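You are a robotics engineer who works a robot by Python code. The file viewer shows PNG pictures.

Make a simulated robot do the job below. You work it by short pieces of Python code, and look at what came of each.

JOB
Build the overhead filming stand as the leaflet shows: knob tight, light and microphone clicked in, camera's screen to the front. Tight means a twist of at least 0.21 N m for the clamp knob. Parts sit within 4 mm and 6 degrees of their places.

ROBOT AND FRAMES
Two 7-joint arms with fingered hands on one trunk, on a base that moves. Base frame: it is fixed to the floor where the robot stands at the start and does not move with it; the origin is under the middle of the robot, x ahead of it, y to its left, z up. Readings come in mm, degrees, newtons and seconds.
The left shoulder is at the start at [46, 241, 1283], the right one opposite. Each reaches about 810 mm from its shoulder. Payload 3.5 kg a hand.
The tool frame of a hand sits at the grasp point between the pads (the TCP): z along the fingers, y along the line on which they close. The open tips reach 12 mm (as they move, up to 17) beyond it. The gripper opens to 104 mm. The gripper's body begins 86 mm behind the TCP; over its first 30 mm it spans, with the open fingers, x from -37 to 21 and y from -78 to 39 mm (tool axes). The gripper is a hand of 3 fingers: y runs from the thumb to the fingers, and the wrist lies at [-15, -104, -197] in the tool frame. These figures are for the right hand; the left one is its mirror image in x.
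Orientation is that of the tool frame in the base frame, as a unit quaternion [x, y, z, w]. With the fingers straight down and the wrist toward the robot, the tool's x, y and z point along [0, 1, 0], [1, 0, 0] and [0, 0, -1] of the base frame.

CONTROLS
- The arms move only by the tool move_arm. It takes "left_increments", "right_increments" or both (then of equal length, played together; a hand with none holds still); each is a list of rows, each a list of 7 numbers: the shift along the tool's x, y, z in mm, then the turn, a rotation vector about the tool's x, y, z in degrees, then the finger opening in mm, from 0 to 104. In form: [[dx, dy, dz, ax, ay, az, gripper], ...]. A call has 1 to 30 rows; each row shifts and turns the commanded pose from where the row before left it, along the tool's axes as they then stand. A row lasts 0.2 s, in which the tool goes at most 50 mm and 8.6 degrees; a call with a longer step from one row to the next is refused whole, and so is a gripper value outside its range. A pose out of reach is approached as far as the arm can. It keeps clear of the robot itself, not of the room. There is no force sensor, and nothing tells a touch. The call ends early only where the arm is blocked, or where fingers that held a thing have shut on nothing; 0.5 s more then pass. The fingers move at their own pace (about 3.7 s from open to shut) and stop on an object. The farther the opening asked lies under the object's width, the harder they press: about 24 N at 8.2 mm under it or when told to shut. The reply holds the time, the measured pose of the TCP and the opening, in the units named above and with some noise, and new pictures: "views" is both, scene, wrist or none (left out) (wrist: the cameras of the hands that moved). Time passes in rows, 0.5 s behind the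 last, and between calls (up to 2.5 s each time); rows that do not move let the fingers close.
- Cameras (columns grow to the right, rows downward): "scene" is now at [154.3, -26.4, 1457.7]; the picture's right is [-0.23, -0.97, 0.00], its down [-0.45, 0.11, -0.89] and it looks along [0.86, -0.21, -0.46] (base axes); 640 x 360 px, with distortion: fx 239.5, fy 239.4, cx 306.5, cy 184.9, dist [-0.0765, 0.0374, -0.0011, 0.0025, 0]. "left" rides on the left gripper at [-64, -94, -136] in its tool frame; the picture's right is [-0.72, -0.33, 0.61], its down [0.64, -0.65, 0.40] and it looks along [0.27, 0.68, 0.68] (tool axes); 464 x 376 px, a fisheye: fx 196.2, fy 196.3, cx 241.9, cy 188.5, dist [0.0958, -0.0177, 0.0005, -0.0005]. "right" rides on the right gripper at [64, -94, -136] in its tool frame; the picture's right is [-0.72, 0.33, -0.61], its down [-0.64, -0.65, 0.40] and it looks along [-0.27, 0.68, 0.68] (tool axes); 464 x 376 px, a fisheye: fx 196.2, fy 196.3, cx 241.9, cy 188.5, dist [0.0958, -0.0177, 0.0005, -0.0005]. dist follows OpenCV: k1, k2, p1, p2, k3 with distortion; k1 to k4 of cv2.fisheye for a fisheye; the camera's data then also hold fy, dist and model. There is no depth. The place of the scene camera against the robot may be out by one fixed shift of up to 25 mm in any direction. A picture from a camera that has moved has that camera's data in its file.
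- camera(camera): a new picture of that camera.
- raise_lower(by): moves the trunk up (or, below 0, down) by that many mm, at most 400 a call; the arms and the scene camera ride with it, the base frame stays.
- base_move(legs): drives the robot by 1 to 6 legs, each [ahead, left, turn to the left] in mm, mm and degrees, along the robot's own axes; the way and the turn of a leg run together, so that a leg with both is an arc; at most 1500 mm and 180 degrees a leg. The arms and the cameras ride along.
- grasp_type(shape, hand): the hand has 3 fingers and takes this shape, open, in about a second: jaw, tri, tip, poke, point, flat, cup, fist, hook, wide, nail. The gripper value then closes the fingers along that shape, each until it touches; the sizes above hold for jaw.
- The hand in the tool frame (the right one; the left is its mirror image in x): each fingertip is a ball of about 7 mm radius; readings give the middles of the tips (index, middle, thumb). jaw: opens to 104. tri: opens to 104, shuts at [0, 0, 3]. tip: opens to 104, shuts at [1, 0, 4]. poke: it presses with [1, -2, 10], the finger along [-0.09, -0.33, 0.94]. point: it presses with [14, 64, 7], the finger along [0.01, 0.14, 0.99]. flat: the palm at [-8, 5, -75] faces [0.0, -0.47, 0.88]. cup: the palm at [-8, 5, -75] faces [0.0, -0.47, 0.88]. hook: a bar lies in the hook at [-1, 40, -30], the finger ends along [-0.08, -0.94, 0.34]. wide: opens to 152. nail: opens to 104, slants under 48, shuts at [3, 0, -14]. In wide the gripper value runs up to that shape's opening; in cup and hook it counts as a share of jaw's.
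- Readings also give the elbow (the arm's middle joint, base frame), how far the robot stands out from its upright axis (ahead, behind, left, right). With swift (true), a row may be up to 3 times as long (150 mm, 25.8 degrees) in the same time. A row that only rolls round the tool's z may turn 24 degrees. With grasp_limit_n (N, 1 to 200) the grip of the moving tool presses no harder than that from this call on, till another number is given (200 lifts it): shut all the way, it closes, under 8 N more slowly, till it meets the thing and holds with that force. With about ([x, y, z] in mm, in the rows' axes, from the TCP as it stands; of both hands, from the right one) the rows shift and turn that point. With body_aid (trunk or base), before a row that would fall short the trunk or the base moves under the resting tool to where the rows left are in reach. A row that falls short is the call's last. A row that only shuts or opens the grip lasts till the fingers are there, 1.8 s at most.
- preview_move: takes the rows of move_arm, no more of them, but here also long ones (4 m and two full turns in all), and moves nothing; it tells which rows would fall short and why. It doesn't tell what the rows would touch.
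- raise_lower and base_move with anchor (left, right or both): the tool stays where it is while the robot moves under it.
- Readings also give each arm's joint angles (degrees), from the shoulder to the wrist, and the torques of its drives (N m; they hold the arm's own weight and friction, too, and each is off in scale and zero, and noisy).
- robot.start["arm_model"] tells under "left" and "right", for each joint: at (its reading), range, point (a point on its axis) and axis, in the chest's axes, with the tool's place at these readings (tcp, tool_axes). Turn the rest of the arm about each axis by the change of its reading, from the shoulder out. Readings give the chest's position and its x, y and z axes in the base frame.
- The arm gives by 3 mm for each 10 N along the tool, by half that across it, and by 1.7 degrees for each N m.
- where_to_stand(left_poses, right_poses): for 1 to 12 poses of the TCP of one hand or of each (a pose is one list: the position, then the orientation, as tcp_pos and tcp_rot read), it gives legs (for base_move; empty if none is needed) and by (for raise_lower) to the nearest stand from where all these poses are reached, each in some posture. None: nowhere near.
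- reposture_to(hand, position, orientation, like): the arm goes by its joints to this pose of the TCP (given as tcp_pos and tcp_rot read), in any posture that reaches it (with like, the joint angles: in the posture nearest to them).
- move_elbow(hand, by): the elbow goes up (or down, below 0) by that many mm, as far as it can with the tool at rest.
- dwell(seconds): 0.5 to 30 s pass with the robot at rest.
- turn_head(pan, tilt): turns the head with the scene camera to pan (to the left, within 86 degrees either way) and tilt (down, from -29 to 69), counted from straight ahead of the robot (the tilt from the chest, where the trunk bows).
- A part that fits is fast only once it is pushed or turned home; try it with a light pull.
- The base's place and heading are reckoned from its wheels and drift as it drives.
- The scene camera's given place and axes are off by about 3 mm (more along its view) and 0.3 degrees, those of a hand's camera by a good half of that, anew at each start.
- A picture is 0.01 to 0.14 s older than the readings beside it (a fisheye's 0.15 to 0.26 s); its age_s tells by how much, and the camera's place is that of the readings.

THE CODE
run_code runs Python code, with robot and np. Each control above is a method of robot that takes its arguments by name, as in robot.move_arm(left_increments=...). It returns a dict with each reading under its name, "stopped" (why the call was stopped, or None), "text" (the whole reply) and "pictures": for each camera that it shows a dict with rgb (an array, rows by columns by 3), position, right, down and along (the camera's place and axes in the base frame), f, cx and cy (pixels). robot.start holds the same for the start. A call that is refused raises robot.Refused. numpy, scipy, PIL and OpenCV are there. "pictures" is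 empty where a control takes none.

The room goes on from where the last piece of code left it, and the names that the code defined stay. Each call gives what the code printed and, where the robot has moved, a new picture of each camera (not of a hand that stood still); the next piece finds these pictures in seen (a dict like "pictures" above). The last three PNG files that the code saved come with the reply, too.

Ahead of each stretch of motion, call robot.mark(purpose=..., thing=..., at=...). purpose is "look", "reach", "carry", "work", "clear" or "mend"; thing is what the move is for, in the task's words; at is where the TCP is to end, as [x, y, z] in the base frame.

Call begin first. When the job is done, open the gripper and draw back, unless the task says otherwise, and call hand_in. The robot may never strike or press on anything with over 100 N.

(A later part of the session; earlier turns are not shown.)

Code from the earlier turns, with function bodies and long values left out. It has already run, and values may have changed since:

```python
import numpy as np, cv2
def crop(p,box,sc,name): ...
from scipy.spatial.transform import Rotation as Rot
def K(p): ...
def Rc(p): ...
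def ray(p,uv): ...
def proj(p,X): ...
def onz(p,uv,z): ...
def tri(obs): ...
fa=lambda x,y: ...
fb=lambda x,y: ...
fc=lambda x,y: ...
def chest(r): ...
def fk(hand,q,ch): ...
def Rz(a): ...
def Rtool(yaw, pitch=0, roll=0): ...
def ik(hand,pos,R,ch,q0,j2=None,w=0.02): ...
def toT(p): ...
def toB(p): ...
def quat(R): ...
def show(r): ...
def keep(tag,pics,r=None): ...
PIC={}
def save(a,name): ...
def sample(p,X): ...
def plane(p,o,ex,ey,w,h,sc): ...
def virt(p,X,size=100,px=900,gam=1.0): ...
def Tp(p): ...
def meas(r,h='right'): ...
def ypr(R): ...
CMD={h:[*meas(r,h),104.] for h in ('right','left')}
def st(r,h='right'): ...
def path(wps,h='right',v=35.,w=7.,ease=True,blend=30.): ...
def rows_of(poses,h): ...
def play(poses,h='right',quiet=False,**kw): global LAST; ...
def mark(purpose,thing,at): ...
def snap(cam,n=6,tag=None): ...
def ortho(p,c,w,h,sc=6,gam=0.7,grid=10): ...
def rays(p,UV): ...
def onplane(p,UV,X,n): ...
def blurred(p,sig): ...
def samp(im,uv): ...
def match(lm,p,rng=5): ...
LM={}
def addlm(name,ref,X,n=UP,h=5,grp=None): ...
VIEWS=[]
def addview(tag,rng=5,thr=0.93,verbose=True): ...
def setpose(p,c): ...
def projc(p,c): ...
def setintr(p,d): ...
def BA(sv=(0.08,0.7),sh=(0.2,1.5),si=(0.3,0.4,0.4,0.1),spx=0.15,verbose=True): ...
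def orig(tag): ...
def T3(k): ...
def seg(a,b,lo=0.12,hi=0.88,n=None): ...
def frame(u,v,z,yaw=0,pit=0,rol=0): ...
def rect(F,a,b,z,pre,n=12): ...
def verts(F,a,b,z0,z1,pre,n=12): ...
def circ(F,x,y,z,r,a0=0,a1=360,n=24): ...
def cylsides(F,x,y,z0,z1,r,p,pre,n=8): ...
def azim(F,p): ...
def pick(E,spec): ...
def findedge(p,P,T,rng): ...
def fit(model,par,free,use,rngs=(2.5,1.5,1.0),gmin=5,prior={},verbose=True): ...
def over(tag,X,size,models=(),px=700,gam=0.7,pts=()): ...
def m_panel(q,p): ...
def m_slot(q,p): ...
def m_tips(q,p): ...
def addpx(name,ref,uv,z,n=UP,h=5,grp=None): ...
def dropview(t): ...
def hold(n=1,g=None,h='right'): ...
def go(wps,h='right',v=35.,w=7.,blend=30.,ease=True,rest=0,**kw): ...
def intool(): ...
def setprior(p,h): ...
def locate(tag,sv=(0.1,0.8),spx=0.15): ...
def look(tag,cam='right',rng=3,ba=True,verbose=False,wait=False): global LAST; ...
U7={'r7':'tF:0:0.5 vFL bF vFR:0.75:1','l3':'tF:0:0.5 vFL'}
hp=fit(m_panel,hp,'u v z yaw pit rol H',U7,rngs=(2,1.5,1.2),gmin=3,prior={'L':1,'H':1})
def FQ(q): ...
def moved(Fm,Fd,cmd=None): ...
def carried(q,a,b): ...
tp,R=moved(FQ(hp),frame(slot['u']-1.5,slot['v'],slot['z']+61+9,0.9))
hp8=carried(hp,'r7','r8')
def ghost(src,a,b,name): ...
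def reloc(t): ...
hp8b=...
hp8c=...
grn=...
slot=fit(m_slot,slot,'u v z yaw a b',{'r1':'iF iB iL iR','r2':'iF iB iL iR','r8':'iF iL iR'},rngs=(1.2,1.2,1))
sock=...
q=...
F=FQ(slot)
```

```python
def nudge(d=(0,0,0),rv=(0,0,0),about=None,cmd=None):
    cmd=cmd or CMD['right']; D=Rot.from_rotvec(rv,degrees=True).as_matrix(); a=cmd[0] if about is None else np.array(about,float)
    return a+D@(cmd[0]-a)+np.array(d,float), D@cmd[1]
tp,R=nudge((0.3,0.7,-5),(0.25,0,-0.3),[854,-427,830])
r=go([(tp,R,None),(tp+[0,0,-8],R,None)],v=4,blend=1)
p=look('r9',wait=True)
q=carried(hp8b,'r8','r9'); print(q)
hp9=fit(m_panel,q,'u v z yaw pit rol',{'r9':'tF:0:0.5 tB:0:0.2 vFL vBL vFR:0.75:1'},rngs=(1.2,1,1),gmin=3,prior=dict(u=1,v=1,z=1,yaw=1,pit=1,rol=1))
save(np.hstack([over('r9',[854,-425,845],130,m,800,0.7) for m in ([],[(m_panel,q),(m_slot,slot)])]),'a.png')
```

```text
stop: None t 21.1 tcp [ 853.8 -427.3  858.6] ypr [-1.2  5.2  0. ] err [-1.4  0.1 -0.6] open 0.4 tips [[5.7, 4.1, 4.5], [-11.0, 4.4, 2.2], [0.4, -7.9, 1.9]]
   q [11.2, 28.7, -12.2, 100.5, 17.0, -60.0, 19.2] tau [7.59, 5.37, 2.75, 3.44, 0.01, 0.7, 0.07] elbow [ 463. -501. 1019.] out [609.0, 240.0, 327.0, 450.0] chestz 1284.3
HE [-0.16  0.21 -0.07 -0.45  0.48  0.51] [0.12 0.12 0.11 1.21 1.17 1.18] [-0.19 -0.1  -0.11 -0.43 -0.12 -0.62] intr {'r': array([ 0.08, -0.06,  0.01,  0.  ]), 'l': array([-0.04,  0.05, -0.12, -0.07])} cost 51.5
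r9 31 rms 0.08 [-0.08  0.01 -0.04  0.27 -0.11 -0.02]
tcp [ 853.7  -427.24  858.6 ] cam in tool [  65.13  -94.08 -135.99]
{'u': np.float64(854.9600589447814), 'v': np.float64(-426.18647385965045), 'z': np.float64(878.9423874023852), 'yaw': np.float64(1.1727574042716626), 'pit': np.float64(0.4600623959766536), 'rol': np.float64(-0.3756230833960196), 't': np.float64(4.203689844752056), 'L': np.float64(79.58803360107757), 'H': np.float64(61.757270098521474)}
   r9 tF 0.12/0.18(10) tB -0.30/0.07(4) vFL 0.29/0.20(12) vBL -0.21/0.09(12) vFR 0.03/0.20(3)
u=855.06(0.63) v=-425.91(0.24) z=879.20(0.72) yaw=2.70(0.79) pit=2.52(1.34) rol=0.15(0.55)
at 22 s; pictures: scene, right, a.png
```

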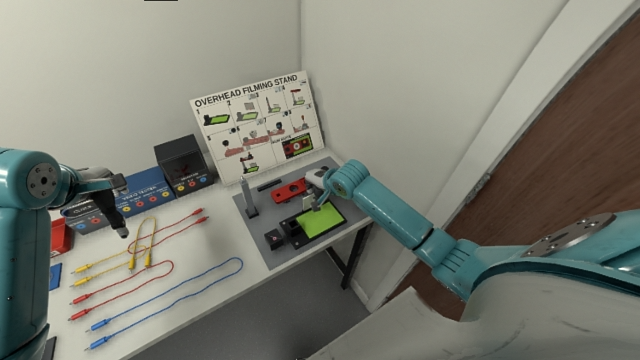

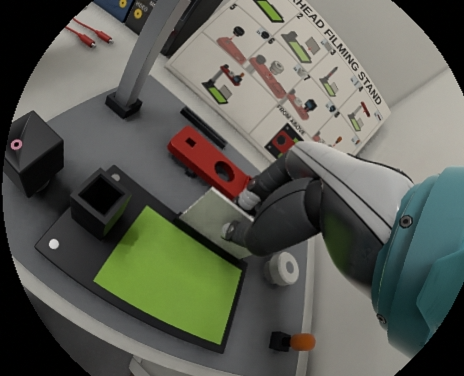

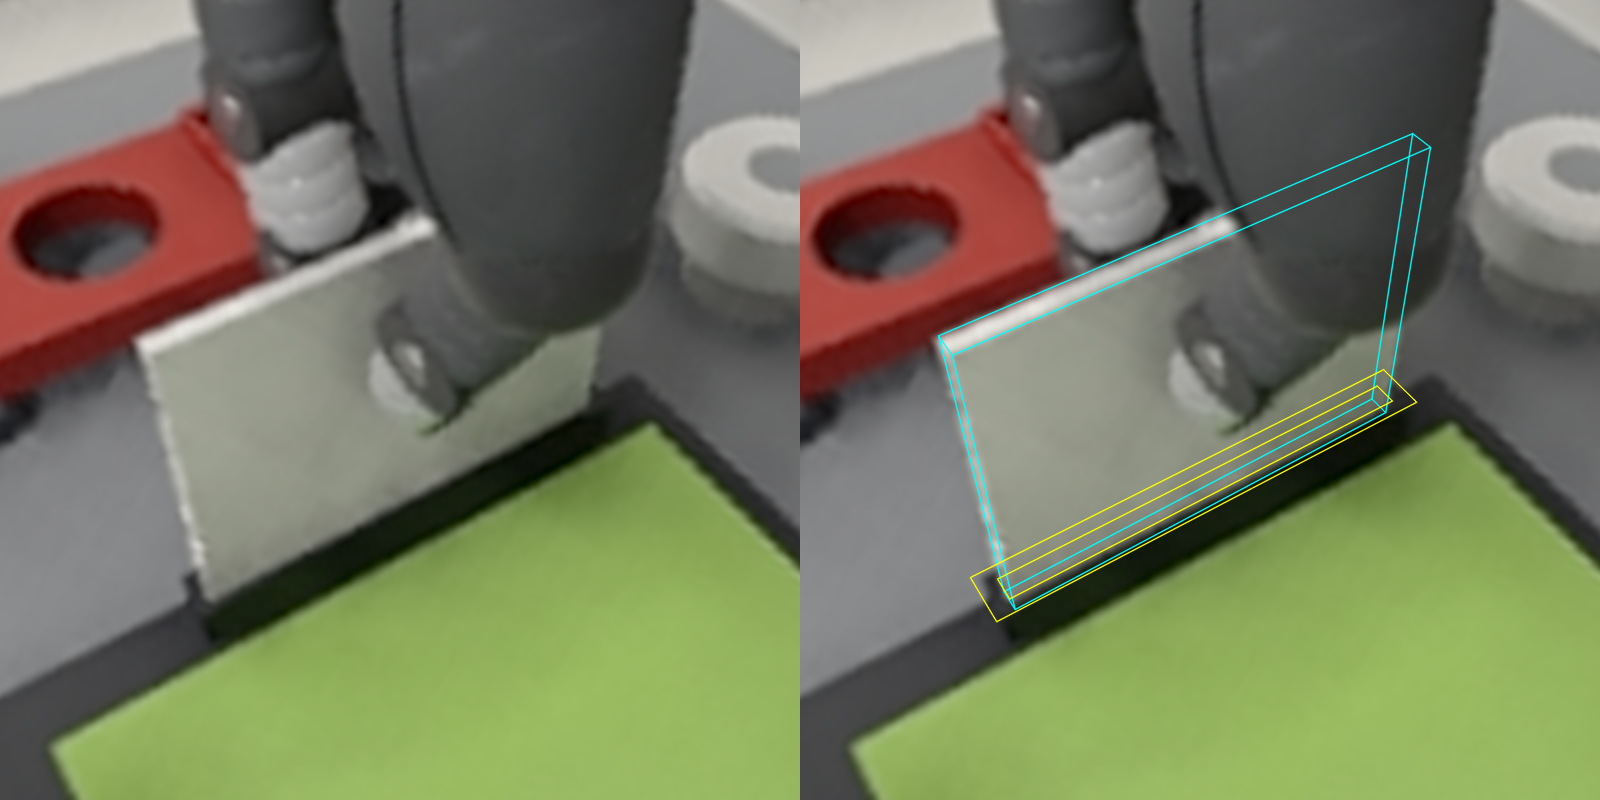

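```python
tp,R=nudge((0,0,-8.5))
r=go([(tp,R,None)],v=3,blend=1)
p=look('r10',ba=False,wait=True)
q=carried(hp8b,'r8','r10'); print(q)
hp9=fit(m_panel,q,'z',{'r10':'tF:0:0.5 tB:0:0.2 vFL vBL vFR:0.75:1'},rngs=(2,1,1),gmin=3)
save(np.hstack([over('r10',[854,-425,845],130,m,800,0.7) for m in ([],[(m_panel,q),(m_slot,slot)])]),'a.png')
```

```text
stop: None t 22.9 tcp [ 854.5 -428.4  854. ] ypr [-1.4  5.5 -0. ] err [-0.7 -1.   3.3] open 0.4 tips [[5.7, 4.1, 4.5], [-11.1, 6.1, 2.8], [0.0, -6.9, 1.8]]
   q [11.0, 28.4, -12.3, 99.5, 16.6, -58.7, 19.1] tau [4.97, 4.36, 1.73, 2.47, 0.2, 0.04, 0.05] elbow [ 460. -501. 1019.] out [609.0, 240.0, 328.0, 448.0] chestz 1285.7
r10 31 rms 0.14 [ 0.01 -0.01  0.04 -0.46 -0.26 -0.14]
tcp [ 854.48 -428.43  854.  ] cam in tool [  65.66  -94.51 -135.28]
{'u': np.float64(855.4612710744606), 'v': np.float64(-426.56824284238246), 'z': np.float64(873.5853094951724), 'yaw': np.float64(1.0659591917772775), 'pit': np.float64(0.19549239422873446), 'rol': np.float64(-0.42392154803804655), 't': np.float64(4.203689844752056), 'L': np.float64(79.58803360107757), 'H': np.float64(61.757270098521474)}
   r10 tF 0.16/0.17(10) tB -0.60/0.10(4) vFL 0.10/0.24(12) vBL -0.51/0.12(12) vFR 0.13/0.05(3)
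z=875.18(0.13)
at 23 s; pictures: scene, right, a.png
```

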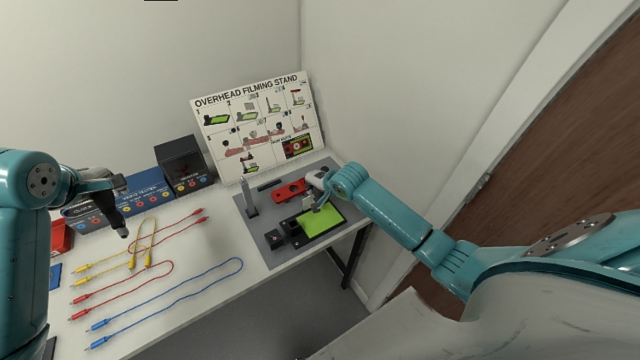

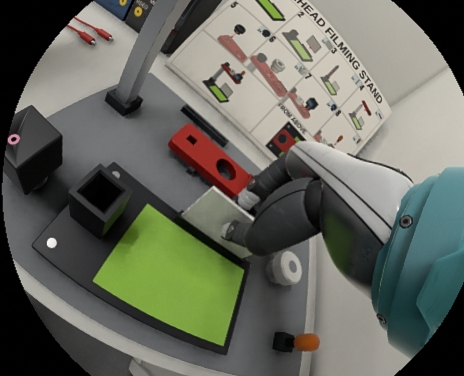

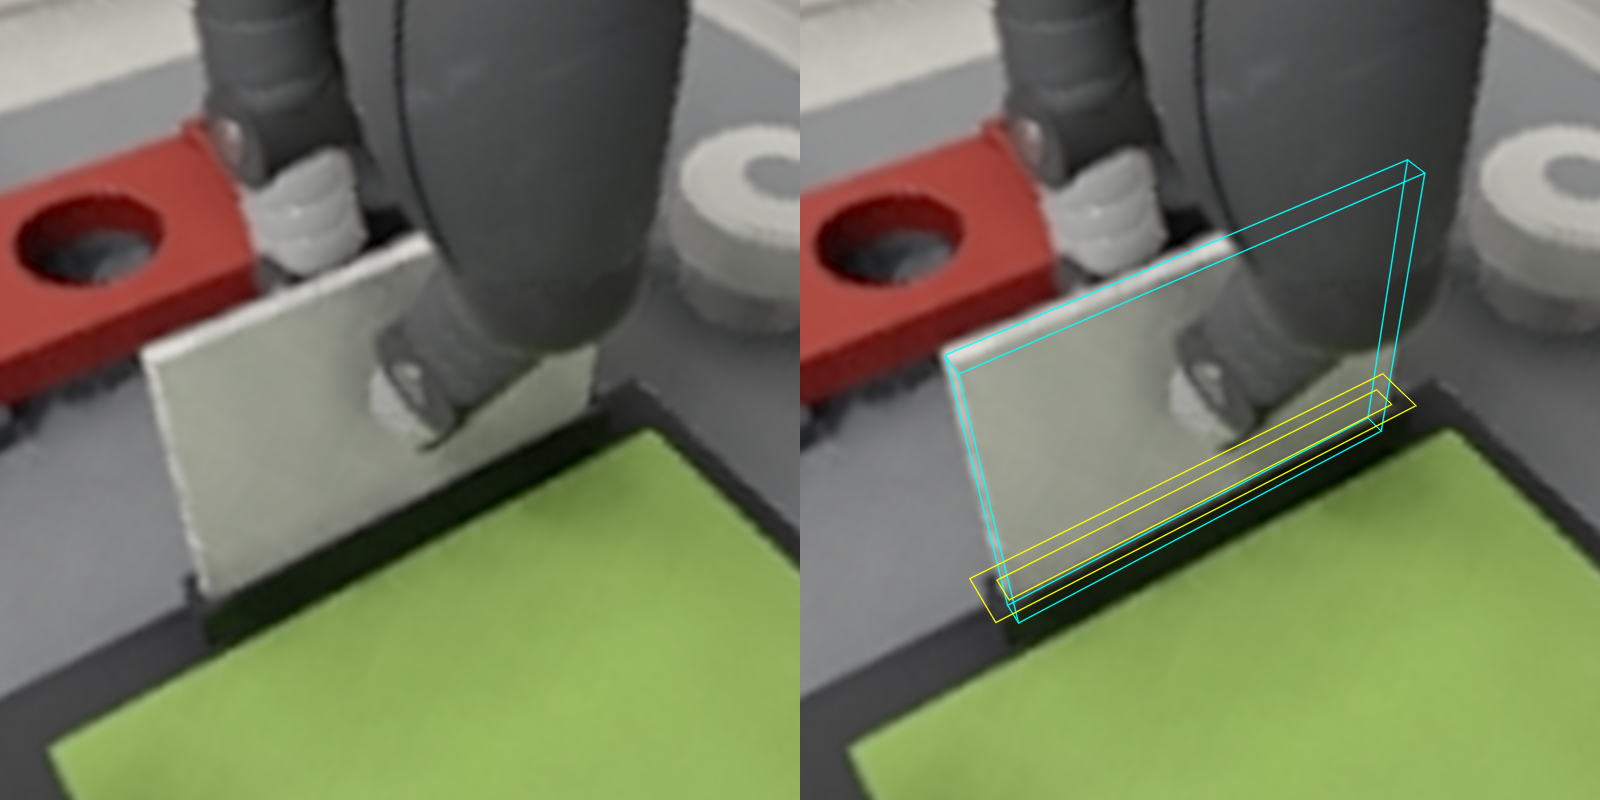

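```python
def m_post(q,p):
    F=FQ(q); az=azim(F,p)
    return {**rect(F,q['a'],q['b'],0,'t'),**verts(F,q['a'],q['b'],0,-q['H'],'v',20),**rect(F,q['a'],q['b'],-q['H'],'b'),**rect(F,q['c'],q['d'],q['h1'],'n'),**verts(F,q['c'],q['d'],0,q['h1'],'w',6),
      's':circ(F,0,0,q['h2'],q['r']),**cylsides(F,0,0,q['h1'],q['h2'],q['r'],p,'s')}
post=dict(u=935.5,v=-245.5,z=953,yaw=0.5,pit=0,rol=0,a=22,b=20,H=152,c=12,d=12,h1=9,h2=20,r=2.5)
save(np.vstack([np.hstack([over(t,[936,-245,955],60,[(m_post,post)],500) for t in ts]) for ts in (('r1','r2','r7'),('r5','l1','r8'))]),'a.png')
save(np.vstack([np.hstack([over(t,[936,-245,815],60,[(m_post,post)],500) for t in ts]) for ts in (('r1','r2','r7'),('r5','l1','r8'))]),'b.png')
save(np.vstack([np.hstack([over(t,[807,-327,848],60,m,500,0.5) for t in ('r2','r8','r9')]) for m in ([],[(m_slot,sock)])]),'c.png')
```

```text
at 23 s; pictures: a.png, b.png, c.png
```

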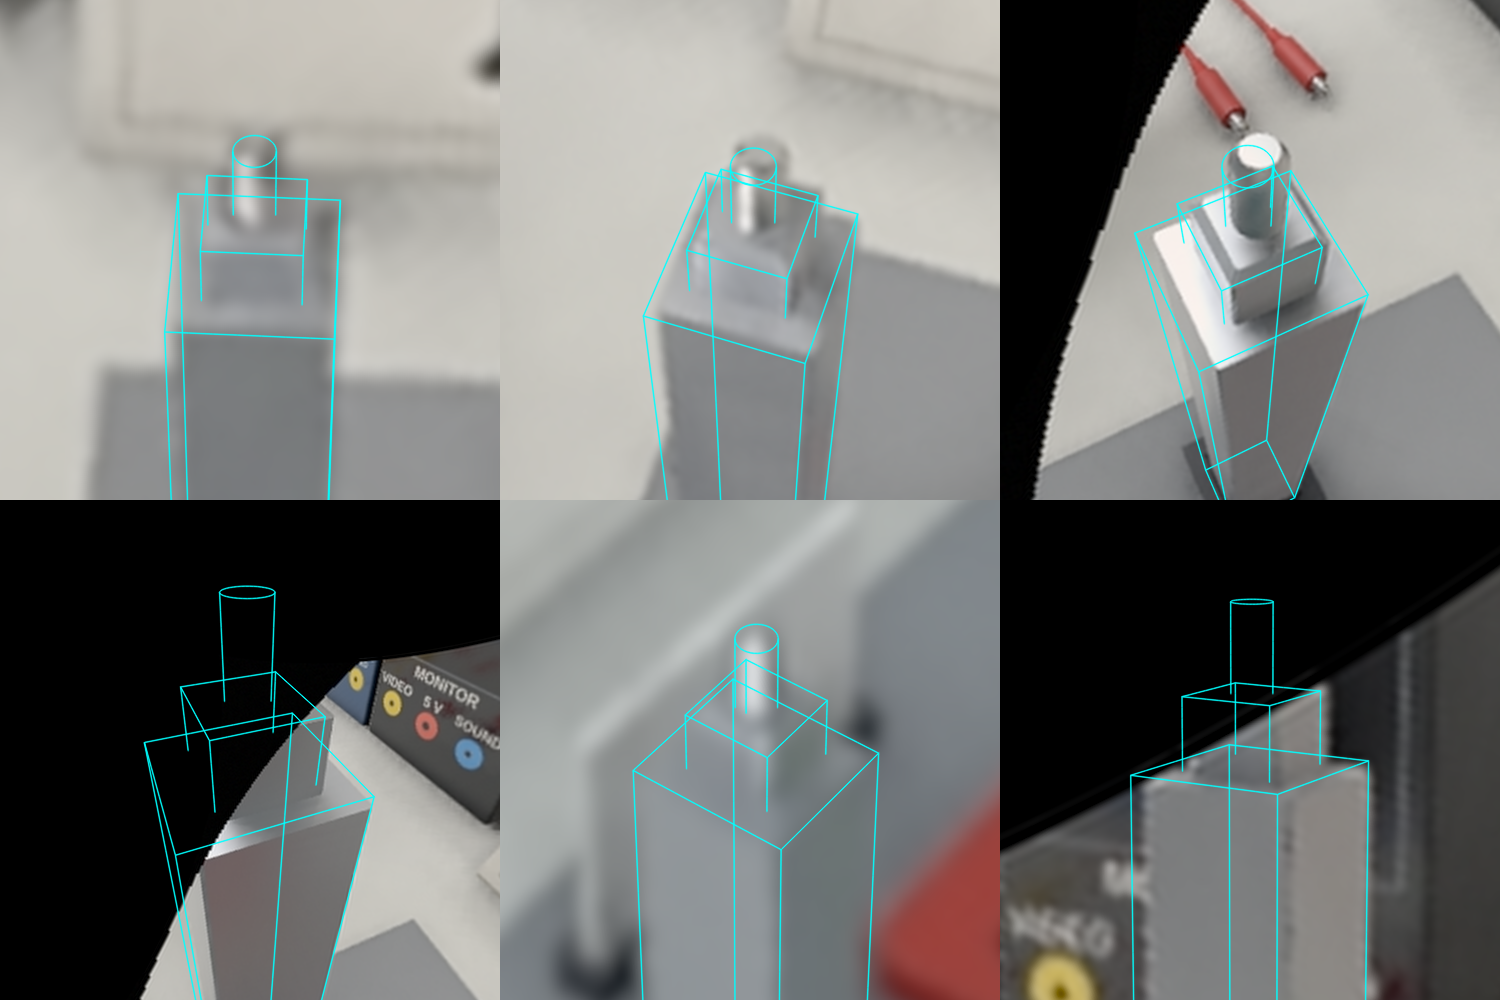

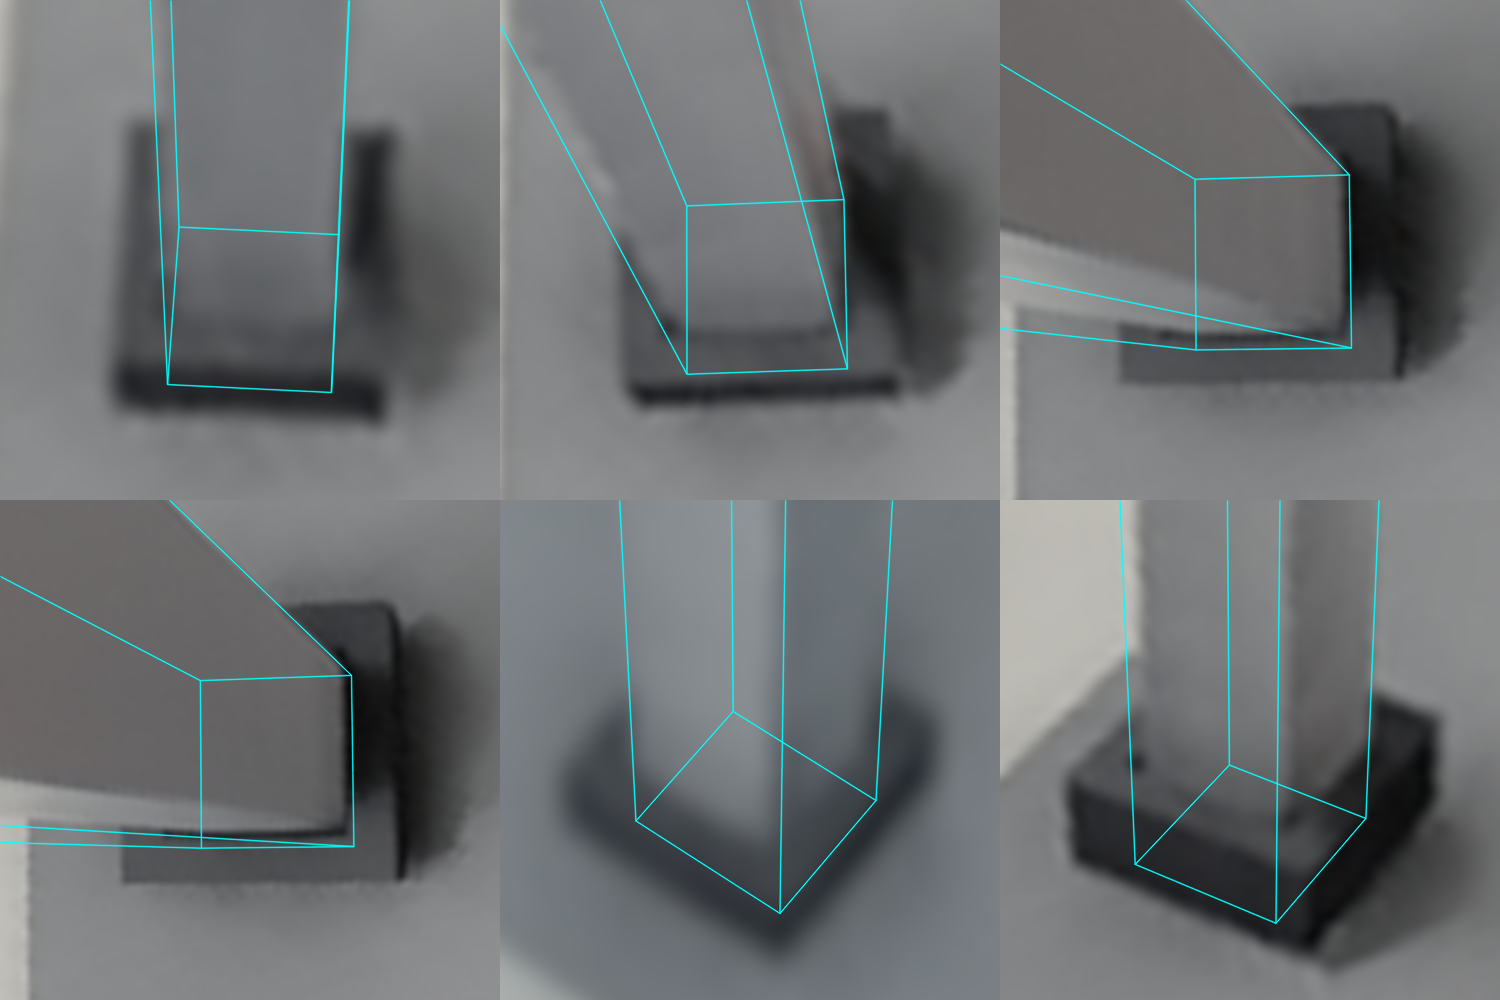

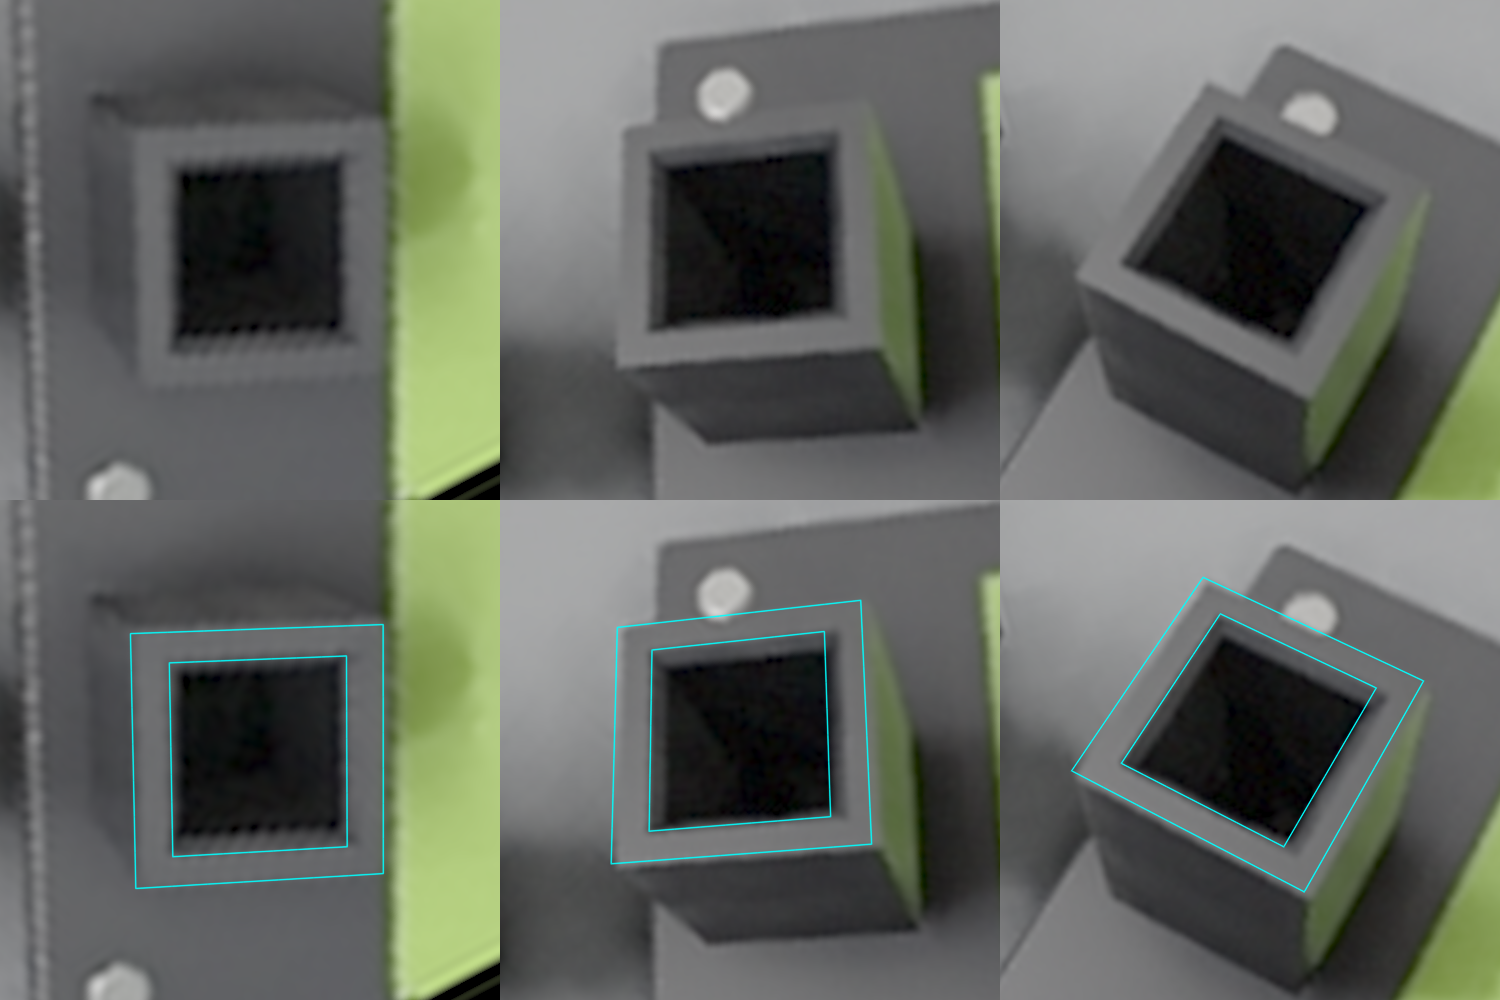

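```python
post=dict(u=935.8,v=-246.3,z=953,yaw=0.5,pit=0,rol=0,a=19.5,b=19.5,H=152,c=12,d=12,h1=8.3,h2=20.5,r=3)
UP_={'r7':'tF tL tR vFR vBR vFL wFR wBR sL sR','r5':'vFR:0.05:1 vBR tR:0.2:1','r8':'vFL vFR vBR','r9':'vFL:0.1:1 vFR:0.1:1 vBR:0.1:1','r2':'tF vFL vBR','l1':'vFL vBL:0.4:1 vFR:0.4:1','r1':'tF'}
post=fit(m_post,post,'u v z yaw a b c r',UP_,rngs=(2.5,1.5,1))
def m_sock(q,p):
    F=FQ(q); return {**rect(F,q['a'],q['a'],-q['ch'],'i'),**rect(F,q['m'],q['m'],0,'m'),**rect(F,q['A'],q['A'],0,'o'),**verts(F,q['A'],q['A'],0,-q['H'],'v'),**rect(F,q['A'],q['A'],-q['H'],'b')}
sock=dict(u=807.2,v=-327,z=853,yaw=0.8,a=20.4,m=23,A=29,ch=1.6,H=42)
US={'r2':'iF iB iL iR oL','r8':'iB iL mF mB oF oR oL bF vFL','r9':'iB iL mF mB oF oR oL bF vFL'}
sock=fit(m_sock,sock,'u v z yaw a m A ch H',US,rngs=(1,1,0.8),gmin=3)
save(np.vstack([np.hstack([over(t,[936,-245,955],60,[(m_post,post)],500) for t in ('r7','r5','r8')]),np.hstack([over(t,[807,-327,848],60,[(m_sock,sock)],500,0.5) for t in ('r2','r8','r9')])]),'c.png')
```

```text
r7 tF -0.03/0.07(12) tL 0.53/0.39(7) tR -0.16/0.16(12) vFR -0.05/0.36(18) vBR -0.10/0.14(20) vFL 0.04/0.05(20) wFR 0.23/0.19(6) wBR 0.28/0.10(6) sL -0.28/0.24(7) sR -0.27/0.28(8)
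   r5 vFR 0.12/0.47(18) vBR -0.04/0.21(20) tR -0.01/0.06(10)
   r8 vFL 0.00/0.16(20) vFR -0.07/0.44(20) vBR 0.01/0.16(20)
   r9 vFL -0.05/0.18(18) vFR -0.09/0.47(18) vBR -0.02/0.15(18)
   r2 tF -0.06/0.06(12) vFL 0.23/0.40(20) vBR -0.01/0.18(20)
   l1 vFL 0.24/0.19(20) vBL 0.07/0.09(12) vFR -0.04/0.12(8)
   r1 tF 0.02/0.09(12)
u=936.39(0.03) v=-245.86(0.04) z=951.46(0.06) yaw=0.52(0.11) a=19.69(0.05) b=19.68(0.06) c=11.80(0.11) r=2.95(0.03)
   r2 iF 0.05/0.05(12) iB 0.14/0.12(12) iL -0.04/0.14(12) iR 0.05/0.06(12) oL -0.28/0.05(12)
   r8 iB 0.05/0.06(12) iL -0.11/0.05(12) mF 0.06/0.07(12) mB 0.05/0.08(12) oF -0.11/0.07(12) oR 0.15/0.18(10) oL 0.01/0.12(11) bF 0.02/0.07(12) vFL -0.08/0.19(11)
   r9 iB 0.07/0.06(12) iL -0.04/0.10(12) mF -0.01/0.13(12) mB -0.00/0.06(12) oF -0.16/0.07(12) oR 0.24/0.15(12) oL -0.01/0.19(12) bF -0.02/0.07(12) vFL -0.11/0.23(12)
u=807.63(0.05) v=-327.52(0.04) z=852.96(0.12) yaw=0.66(0.17) a=21.19(0.11) m=23.20(0.07) A=30.65(0.06) ch=2.57(0.17) H=41.99(0.26)
at 23 s; pictures: c.png
```

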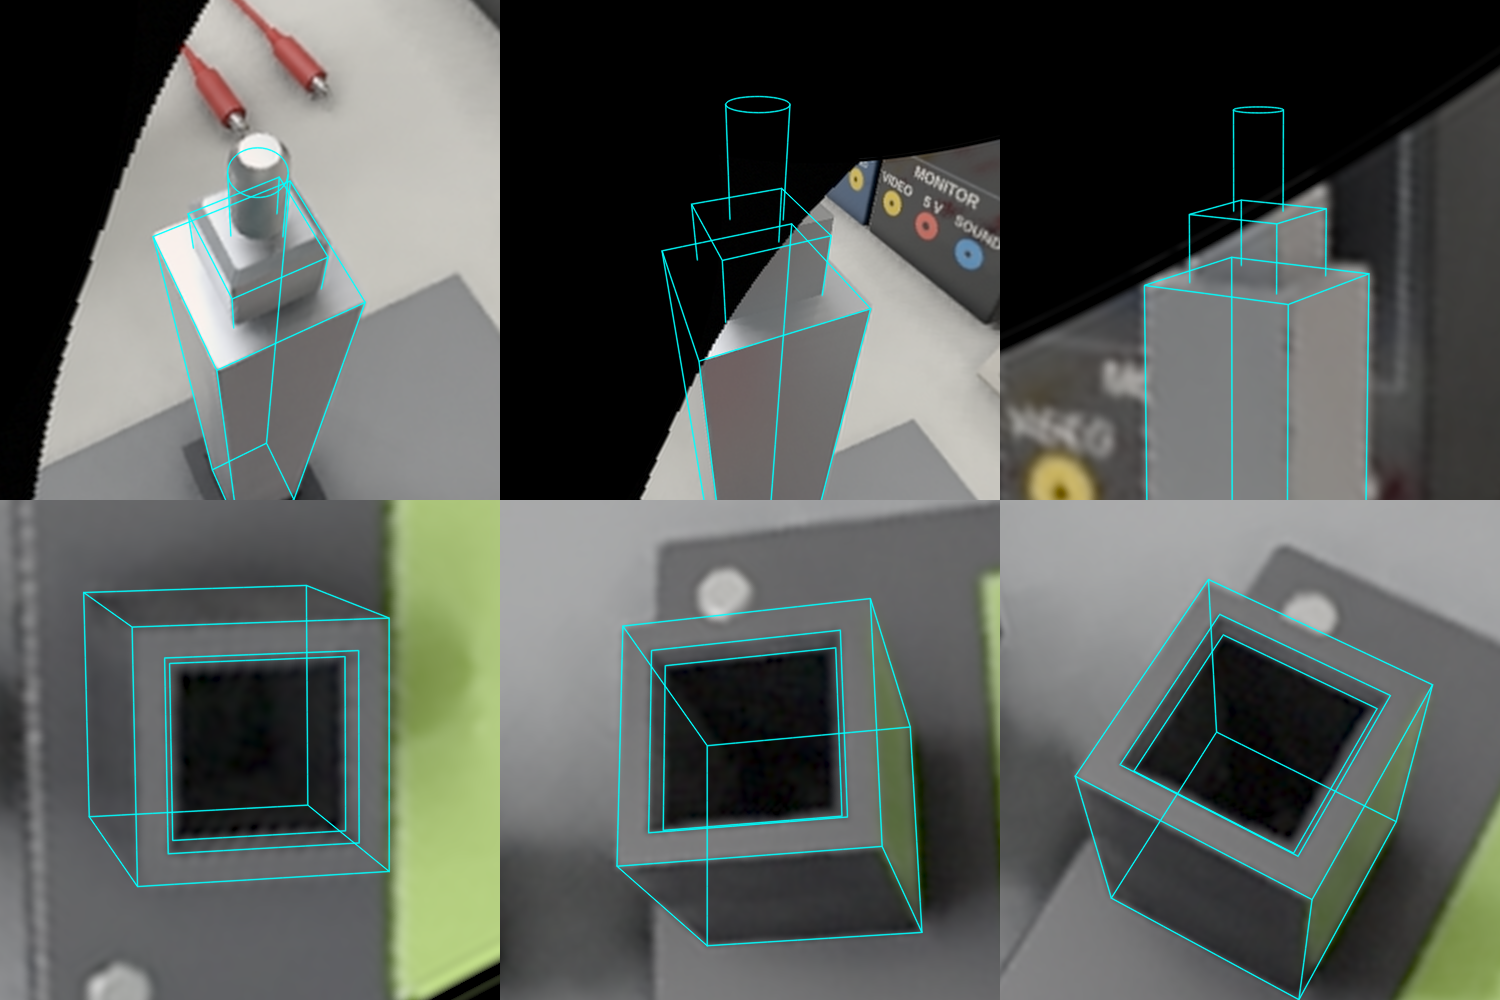

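```python
mark('clear','backdrop panel',[855,-425,900])
tp,R=nudge((-0.5,0,3.3))
r=play([(tp,R,0),(tp,R,24)],quiet=True)
mark('reach','post',[935.7,-243.6,936])
r=go([([854,-427,905],None,32),([936,-315,936],Rtool(0.6,3),44),([936,-243.8,936],Rtool(0.6,3),42)],v=30,blend=15)
p=look('r11',wait=True)
post=fit(m_post,{**post,'h1':10,'h2':22},'u v z yaw a b',UP_,rngs=(1.5,1),verbose=False); print(post)
save(np.hstack([over('r11',[936,-245,935],100,[(m_post,post),(m_tips,0)],800),over('r11',[854,-425,845],130,[],800)]),'a.png')
```

```text
stop: None t 27.5 tcp [ 936.5 -244.1  938.5] ypr [ 0.4  3.2 -0.1] err [ 0.5 -0.3  2.5] open 41.4 tips [[6.5, 28.1, 3.4], [-10.5, 27.9, 4.2], [0.0, -29.0, 2.9]]
   q [40.9, 12.4, -36.7, 87.2, 8.5, -76.9, 35.3] tau [13.59, 0.34, 2.53, 3.31, -0.01, 0.59, 0.1] elbow [ 599. -410. 1058.] out [643.0, 240.0, 327.0, 360.0] chestz 1285.9
HE [-0.17  0.2  -0.06 -0.56  0.4   0.49] [0.11 0.12 0.1  1.2  1.16 1.17] [-0.19 -0.1  -0.1  -0.26 -0.12 -0.64] intr {'r': array([ 0.07, -0.04,  0.01, -0.  ]), 'l': array([-0.03,  0.07, -0.12, -0.06])} cost 56.0
r11 22 rms 0.07 [-0.03  0.   -0.01 -0.35 -0.4  -0.11]
tcp [ 936.84 -244.23  938.6 ] cam in tool [  66.    -94.47 -135.39]
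{'u': np.float64(936.2980644566038), 'v': np.float64(-245.80774560394119), 'z': np.float64(951.4167077870234), 'yaw': np.float64(0.5488504388225979), 'pit': 0, 'rol': 0, 'a': np.float64(19.705908162395687), 'b': np.float64(19.63798704071707), 'H': 152, 'c': np.float64(11.79634780978742), 'd': 12, 'h1': 10, 'h2': 22, 'r': np.float64(2.950506250657074)}
at 28 s; pictures: scene, right, a.png
```

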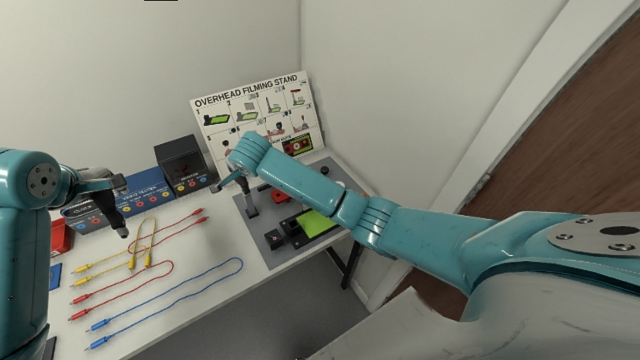

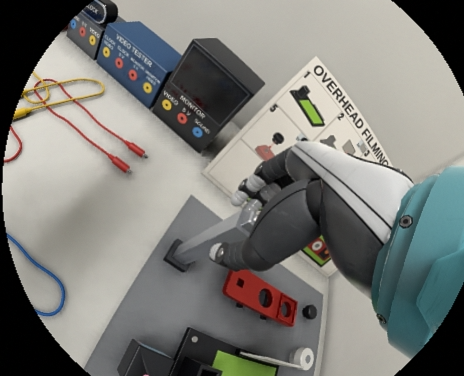

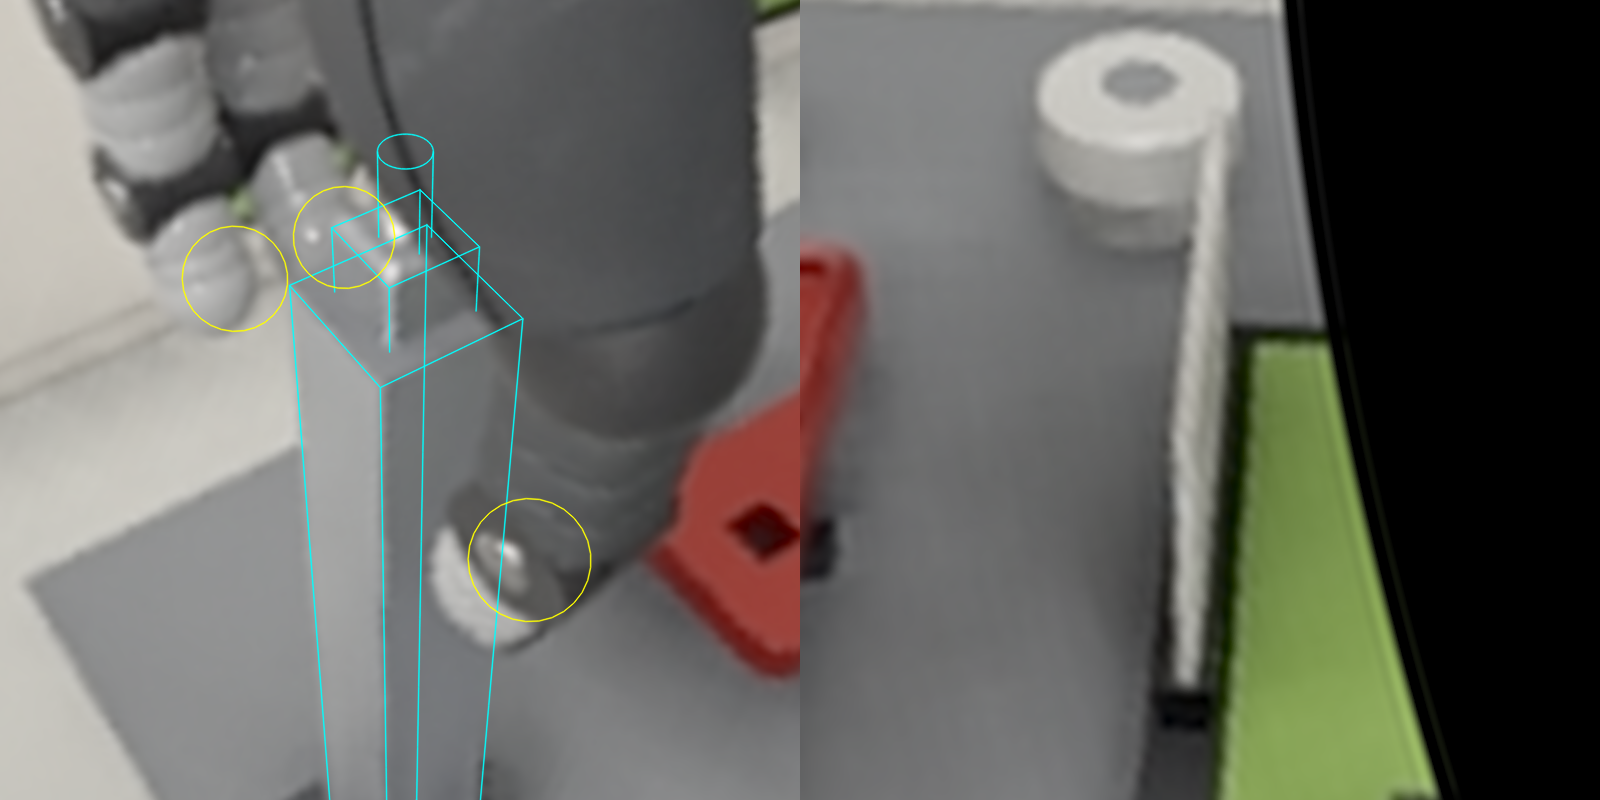

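```python
tp,R=nudge((-0.4,-1.4,-1))
r=play([(tp,R,30),(tp,R,8),(tp,R,8)])
mark('carry','post',[807,-325,946])
r=go([(tp+[0,0,30],R,None)],v=12)
p=look('r12',wait=True); pl=look('l4','left',ba=False)
hq={**post,'z':post['z']+30,'H':150}
save(np.hstack([over('r12',[936,-245,920],170,[(m_post,hq)],900),over('l4',[936,-245,920],200,[(m_post,hq)],900)]),'a.png')
```

```text
stop: None t 29.3 tcp [ 934.6 -245.   935.9] ypr [0.4 3.2 0.1] err [-1.   0.2  0.9] open 16.2 tips [[7.0, 14.5, 3.6], [-9.7, 15.7, 3.9], [0.3, -14.9, 2.1]]
   q [40.5, 12.7, -36.6, 87.4, 8.6, -76.6, 35.2] tau [13.08, -0.5, 2.7, 3.7, -0.07, 0.58, 0.07] elbow [ 595. -411. 1059.] out [634.0, 240.0, 327.0, 362.0] chestz 1285.8
stop: None t 30.7 tcp [ 935.  -247.1  966.8] ypr [0.4 3.  0.1] err [-0.6 -1.9  1.8] open 15.6 tips [[6.8, 14.5, 4.0], [-9.7, 15.7, 3.9], [0.3, -14.9, 2.1]]
   q [42.7, 12.7, -35.5, 90.3, 10.0, -81.4, 34.4] tau [13.59, -0.7, 2.87, 3.87, -0.18, 0.68, 0.13] elbow [ 604. -409. 1065.] out [634.0, 240.0, 327.0, 361.0] chestz 1285.8
HE [-0.15  0.22 -0.08 -0.54  0.33  0.45] [0.11 0.12 0.1  1.19 1.16 1.16] [-0.2  -0.11 -0.12 -0.2  -0.13 -0.64] intr {'r': array([ 0.08, -0.01,  0.01, -0.01]), 'l': array([-0.04,  0.06, -0.1 , -0.07])} cost 60.0
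r12 21 rms 0.06 [ 0.04 -0.01  0.    0.09 -0.22  0.16]
tcp [ 934.92 -246.98  966.7 ] cam in tool [  66.41  -93.91 -134.89]
l4 25 rms 0.12 [ 0.01  0.   -0.    0.2  -0.2  -0.05]
tcp [ 888.87    8.69 1049.3 ] cam in tool [ -65.41  -94.93 -137.96]
at 31 s; pictures: scene, right, a.png
```

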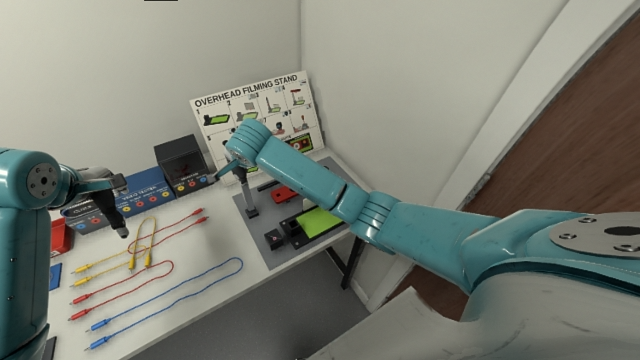

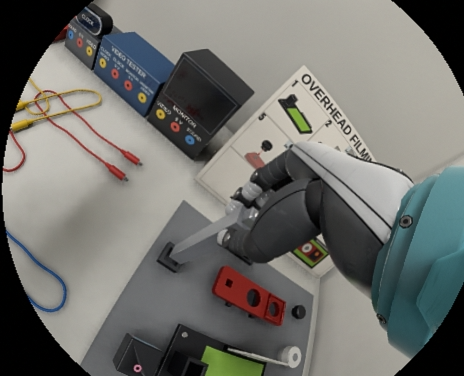

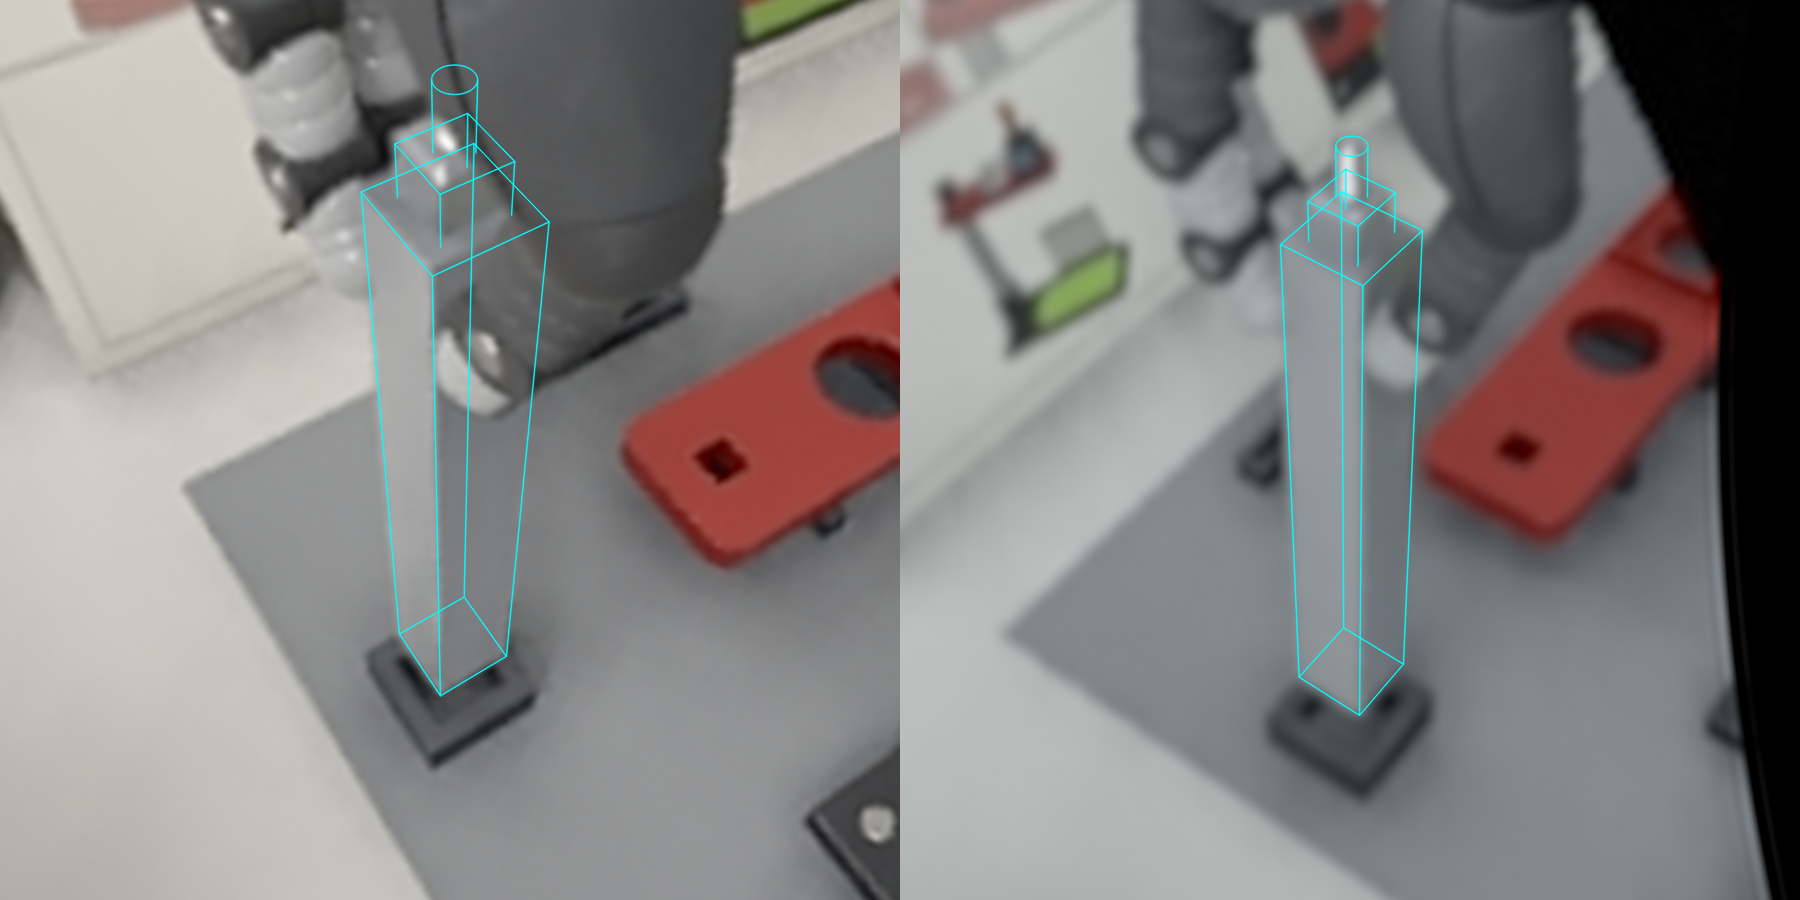

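```python
UH={'r12':'vBL vFL:0.35:1 vFL:0:0.1 bF bL tL vFR:0.85:1','l4':'vBL:0.3:1 vFL:0.25:1 bF bL vFR:0.4:1'}
hq=fit(m_post,{**hq,'v':hq['v']-0.7,'z':hq['z']+0.7},'u v z yaw pit rol',UH,rngs=(1.5,1.2,1),gmin=4)
sock=fit(m_sock,sock,'u v z yaw',US,rngs=(1,0.8),gmin=3,verbose=False); print(sock)
tp,R=moved(FQ(hq),frame(sock['u'],sock['v'],sock['z']+150+8,0.78)); print(tp,ypr(R))
r=go([([925,-252,tp[2]+14],None,None),(tp+[8,5,14],R,None),(tp,R,None)],v=30,blend=12)
p=look('r13',wait=True)
hq2=carried(hq,'r12','r13'); print(hq2, FQ(hq2)(0,0,-150))
save(np.hstack([over('r13',[807,-327,930],170,[(m_post,hq2),(m_sock,sock)],900),over('r13',[807,-327,858],70,[(m_post,hq2),(m_sock,sock)],900,0.5)]),'a.png')
```

```text
r12 vBL -0.05/0.26(20) vFL 0.08/0.20(15) bF 0.22/0.15(12) bL -0.05/0.09(12) tL -0.04/0.17(12) vFR -0.09/0.08(3)
   l4 vBL -0.06/0.27(14) vFL 0.02/0.09(15) bF -0.21/0.11(12) bL 0.12/0.07(12) vFR 0.31/0.21(10)
u=936.79(0.40) v=-246.10(0.21) z=981.61(0.43) yaw=3.08(0.36) pit=0.16(0.14) rol=0.39(0.06)
{'u': np.float64(807.6006308067117), 'v': np.float64(-327.413590864382), 'z': np.float64(853.1688050565851), 'yaw': np.float64(0.6549808860864286), 'a': np.float64(21.194118059164946), 'm': np.float64(23.203559853725814), 'A': np.float64(30.654442097802427), 'ch': np.float64(2.5691241220117527), 'H': np.float64(41.98727597094246)}
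[ 806.5  -326.58  994.55] [-1.68  3.18 -0.38]
stop: None t 33.3 tcp [ 805.3 -326.3  995.1] ypr [-1.8  3.5 -0.4] err [-1.2  0.2  0.6] open 15.5 tips [[6.8, 14.5, 4.0], [-9.7, 15.7, 3.9], [1.1, -15.2, 2.1]]
   q [24.2, 30.0, -26.3, 128.4, 14.5, -96.2, 38.7] tau [9.07, 4.01, 3.26, 2.85, -0.13, 0.68, 0.0] elbow [ 517. -502. 1041.] out [609.0, 240.0, 327.0, 452.0] chestz 1284.4
HE [-0.14  0.24 -0.06 -0.57  0.37  0.36] [0.11 0.11 0.1  1.19 1.15 1.16] [-0.18 -0.11 -0.12 -0.17 -0.12 -0.66] intr {'r': array([ 0.08, -0.06,  0.01,  0.  ]), 'l': array([-0.04,  0.06, -0.09, -0.07])} cost 66.2
r13 36 rms 0.06 [-0.02  0.02 -0.02  0.49 -0.02 -0.27]
tcp [ 805.42 -326.49  994.9 ] cam in tool [  65.01  -94.83 -135.38]
{'u': np.float64(806.1217596902716), 'v': np.float64(-327.09596391634807), 'z': np.float64(1010.2029532613413), 'yaw': np.float64(0.8853658215305845), 'pit': np.float64(-0.1678469442460472), 'rol': np.float64(-0.009242867440078895), 'a': np.float64(19.705908162395687), 'b': np.float64(19.63798704071707), 'H': 150, 'c': np.float64(11.79634780978742), 'd': 12, 'h1': 10, 'h2': 22, 'r': np.float64(2.950506250657074)} [ 806.56 -327.11  860.2 ]
at 34 s; pictures: scene, right, a.png
```

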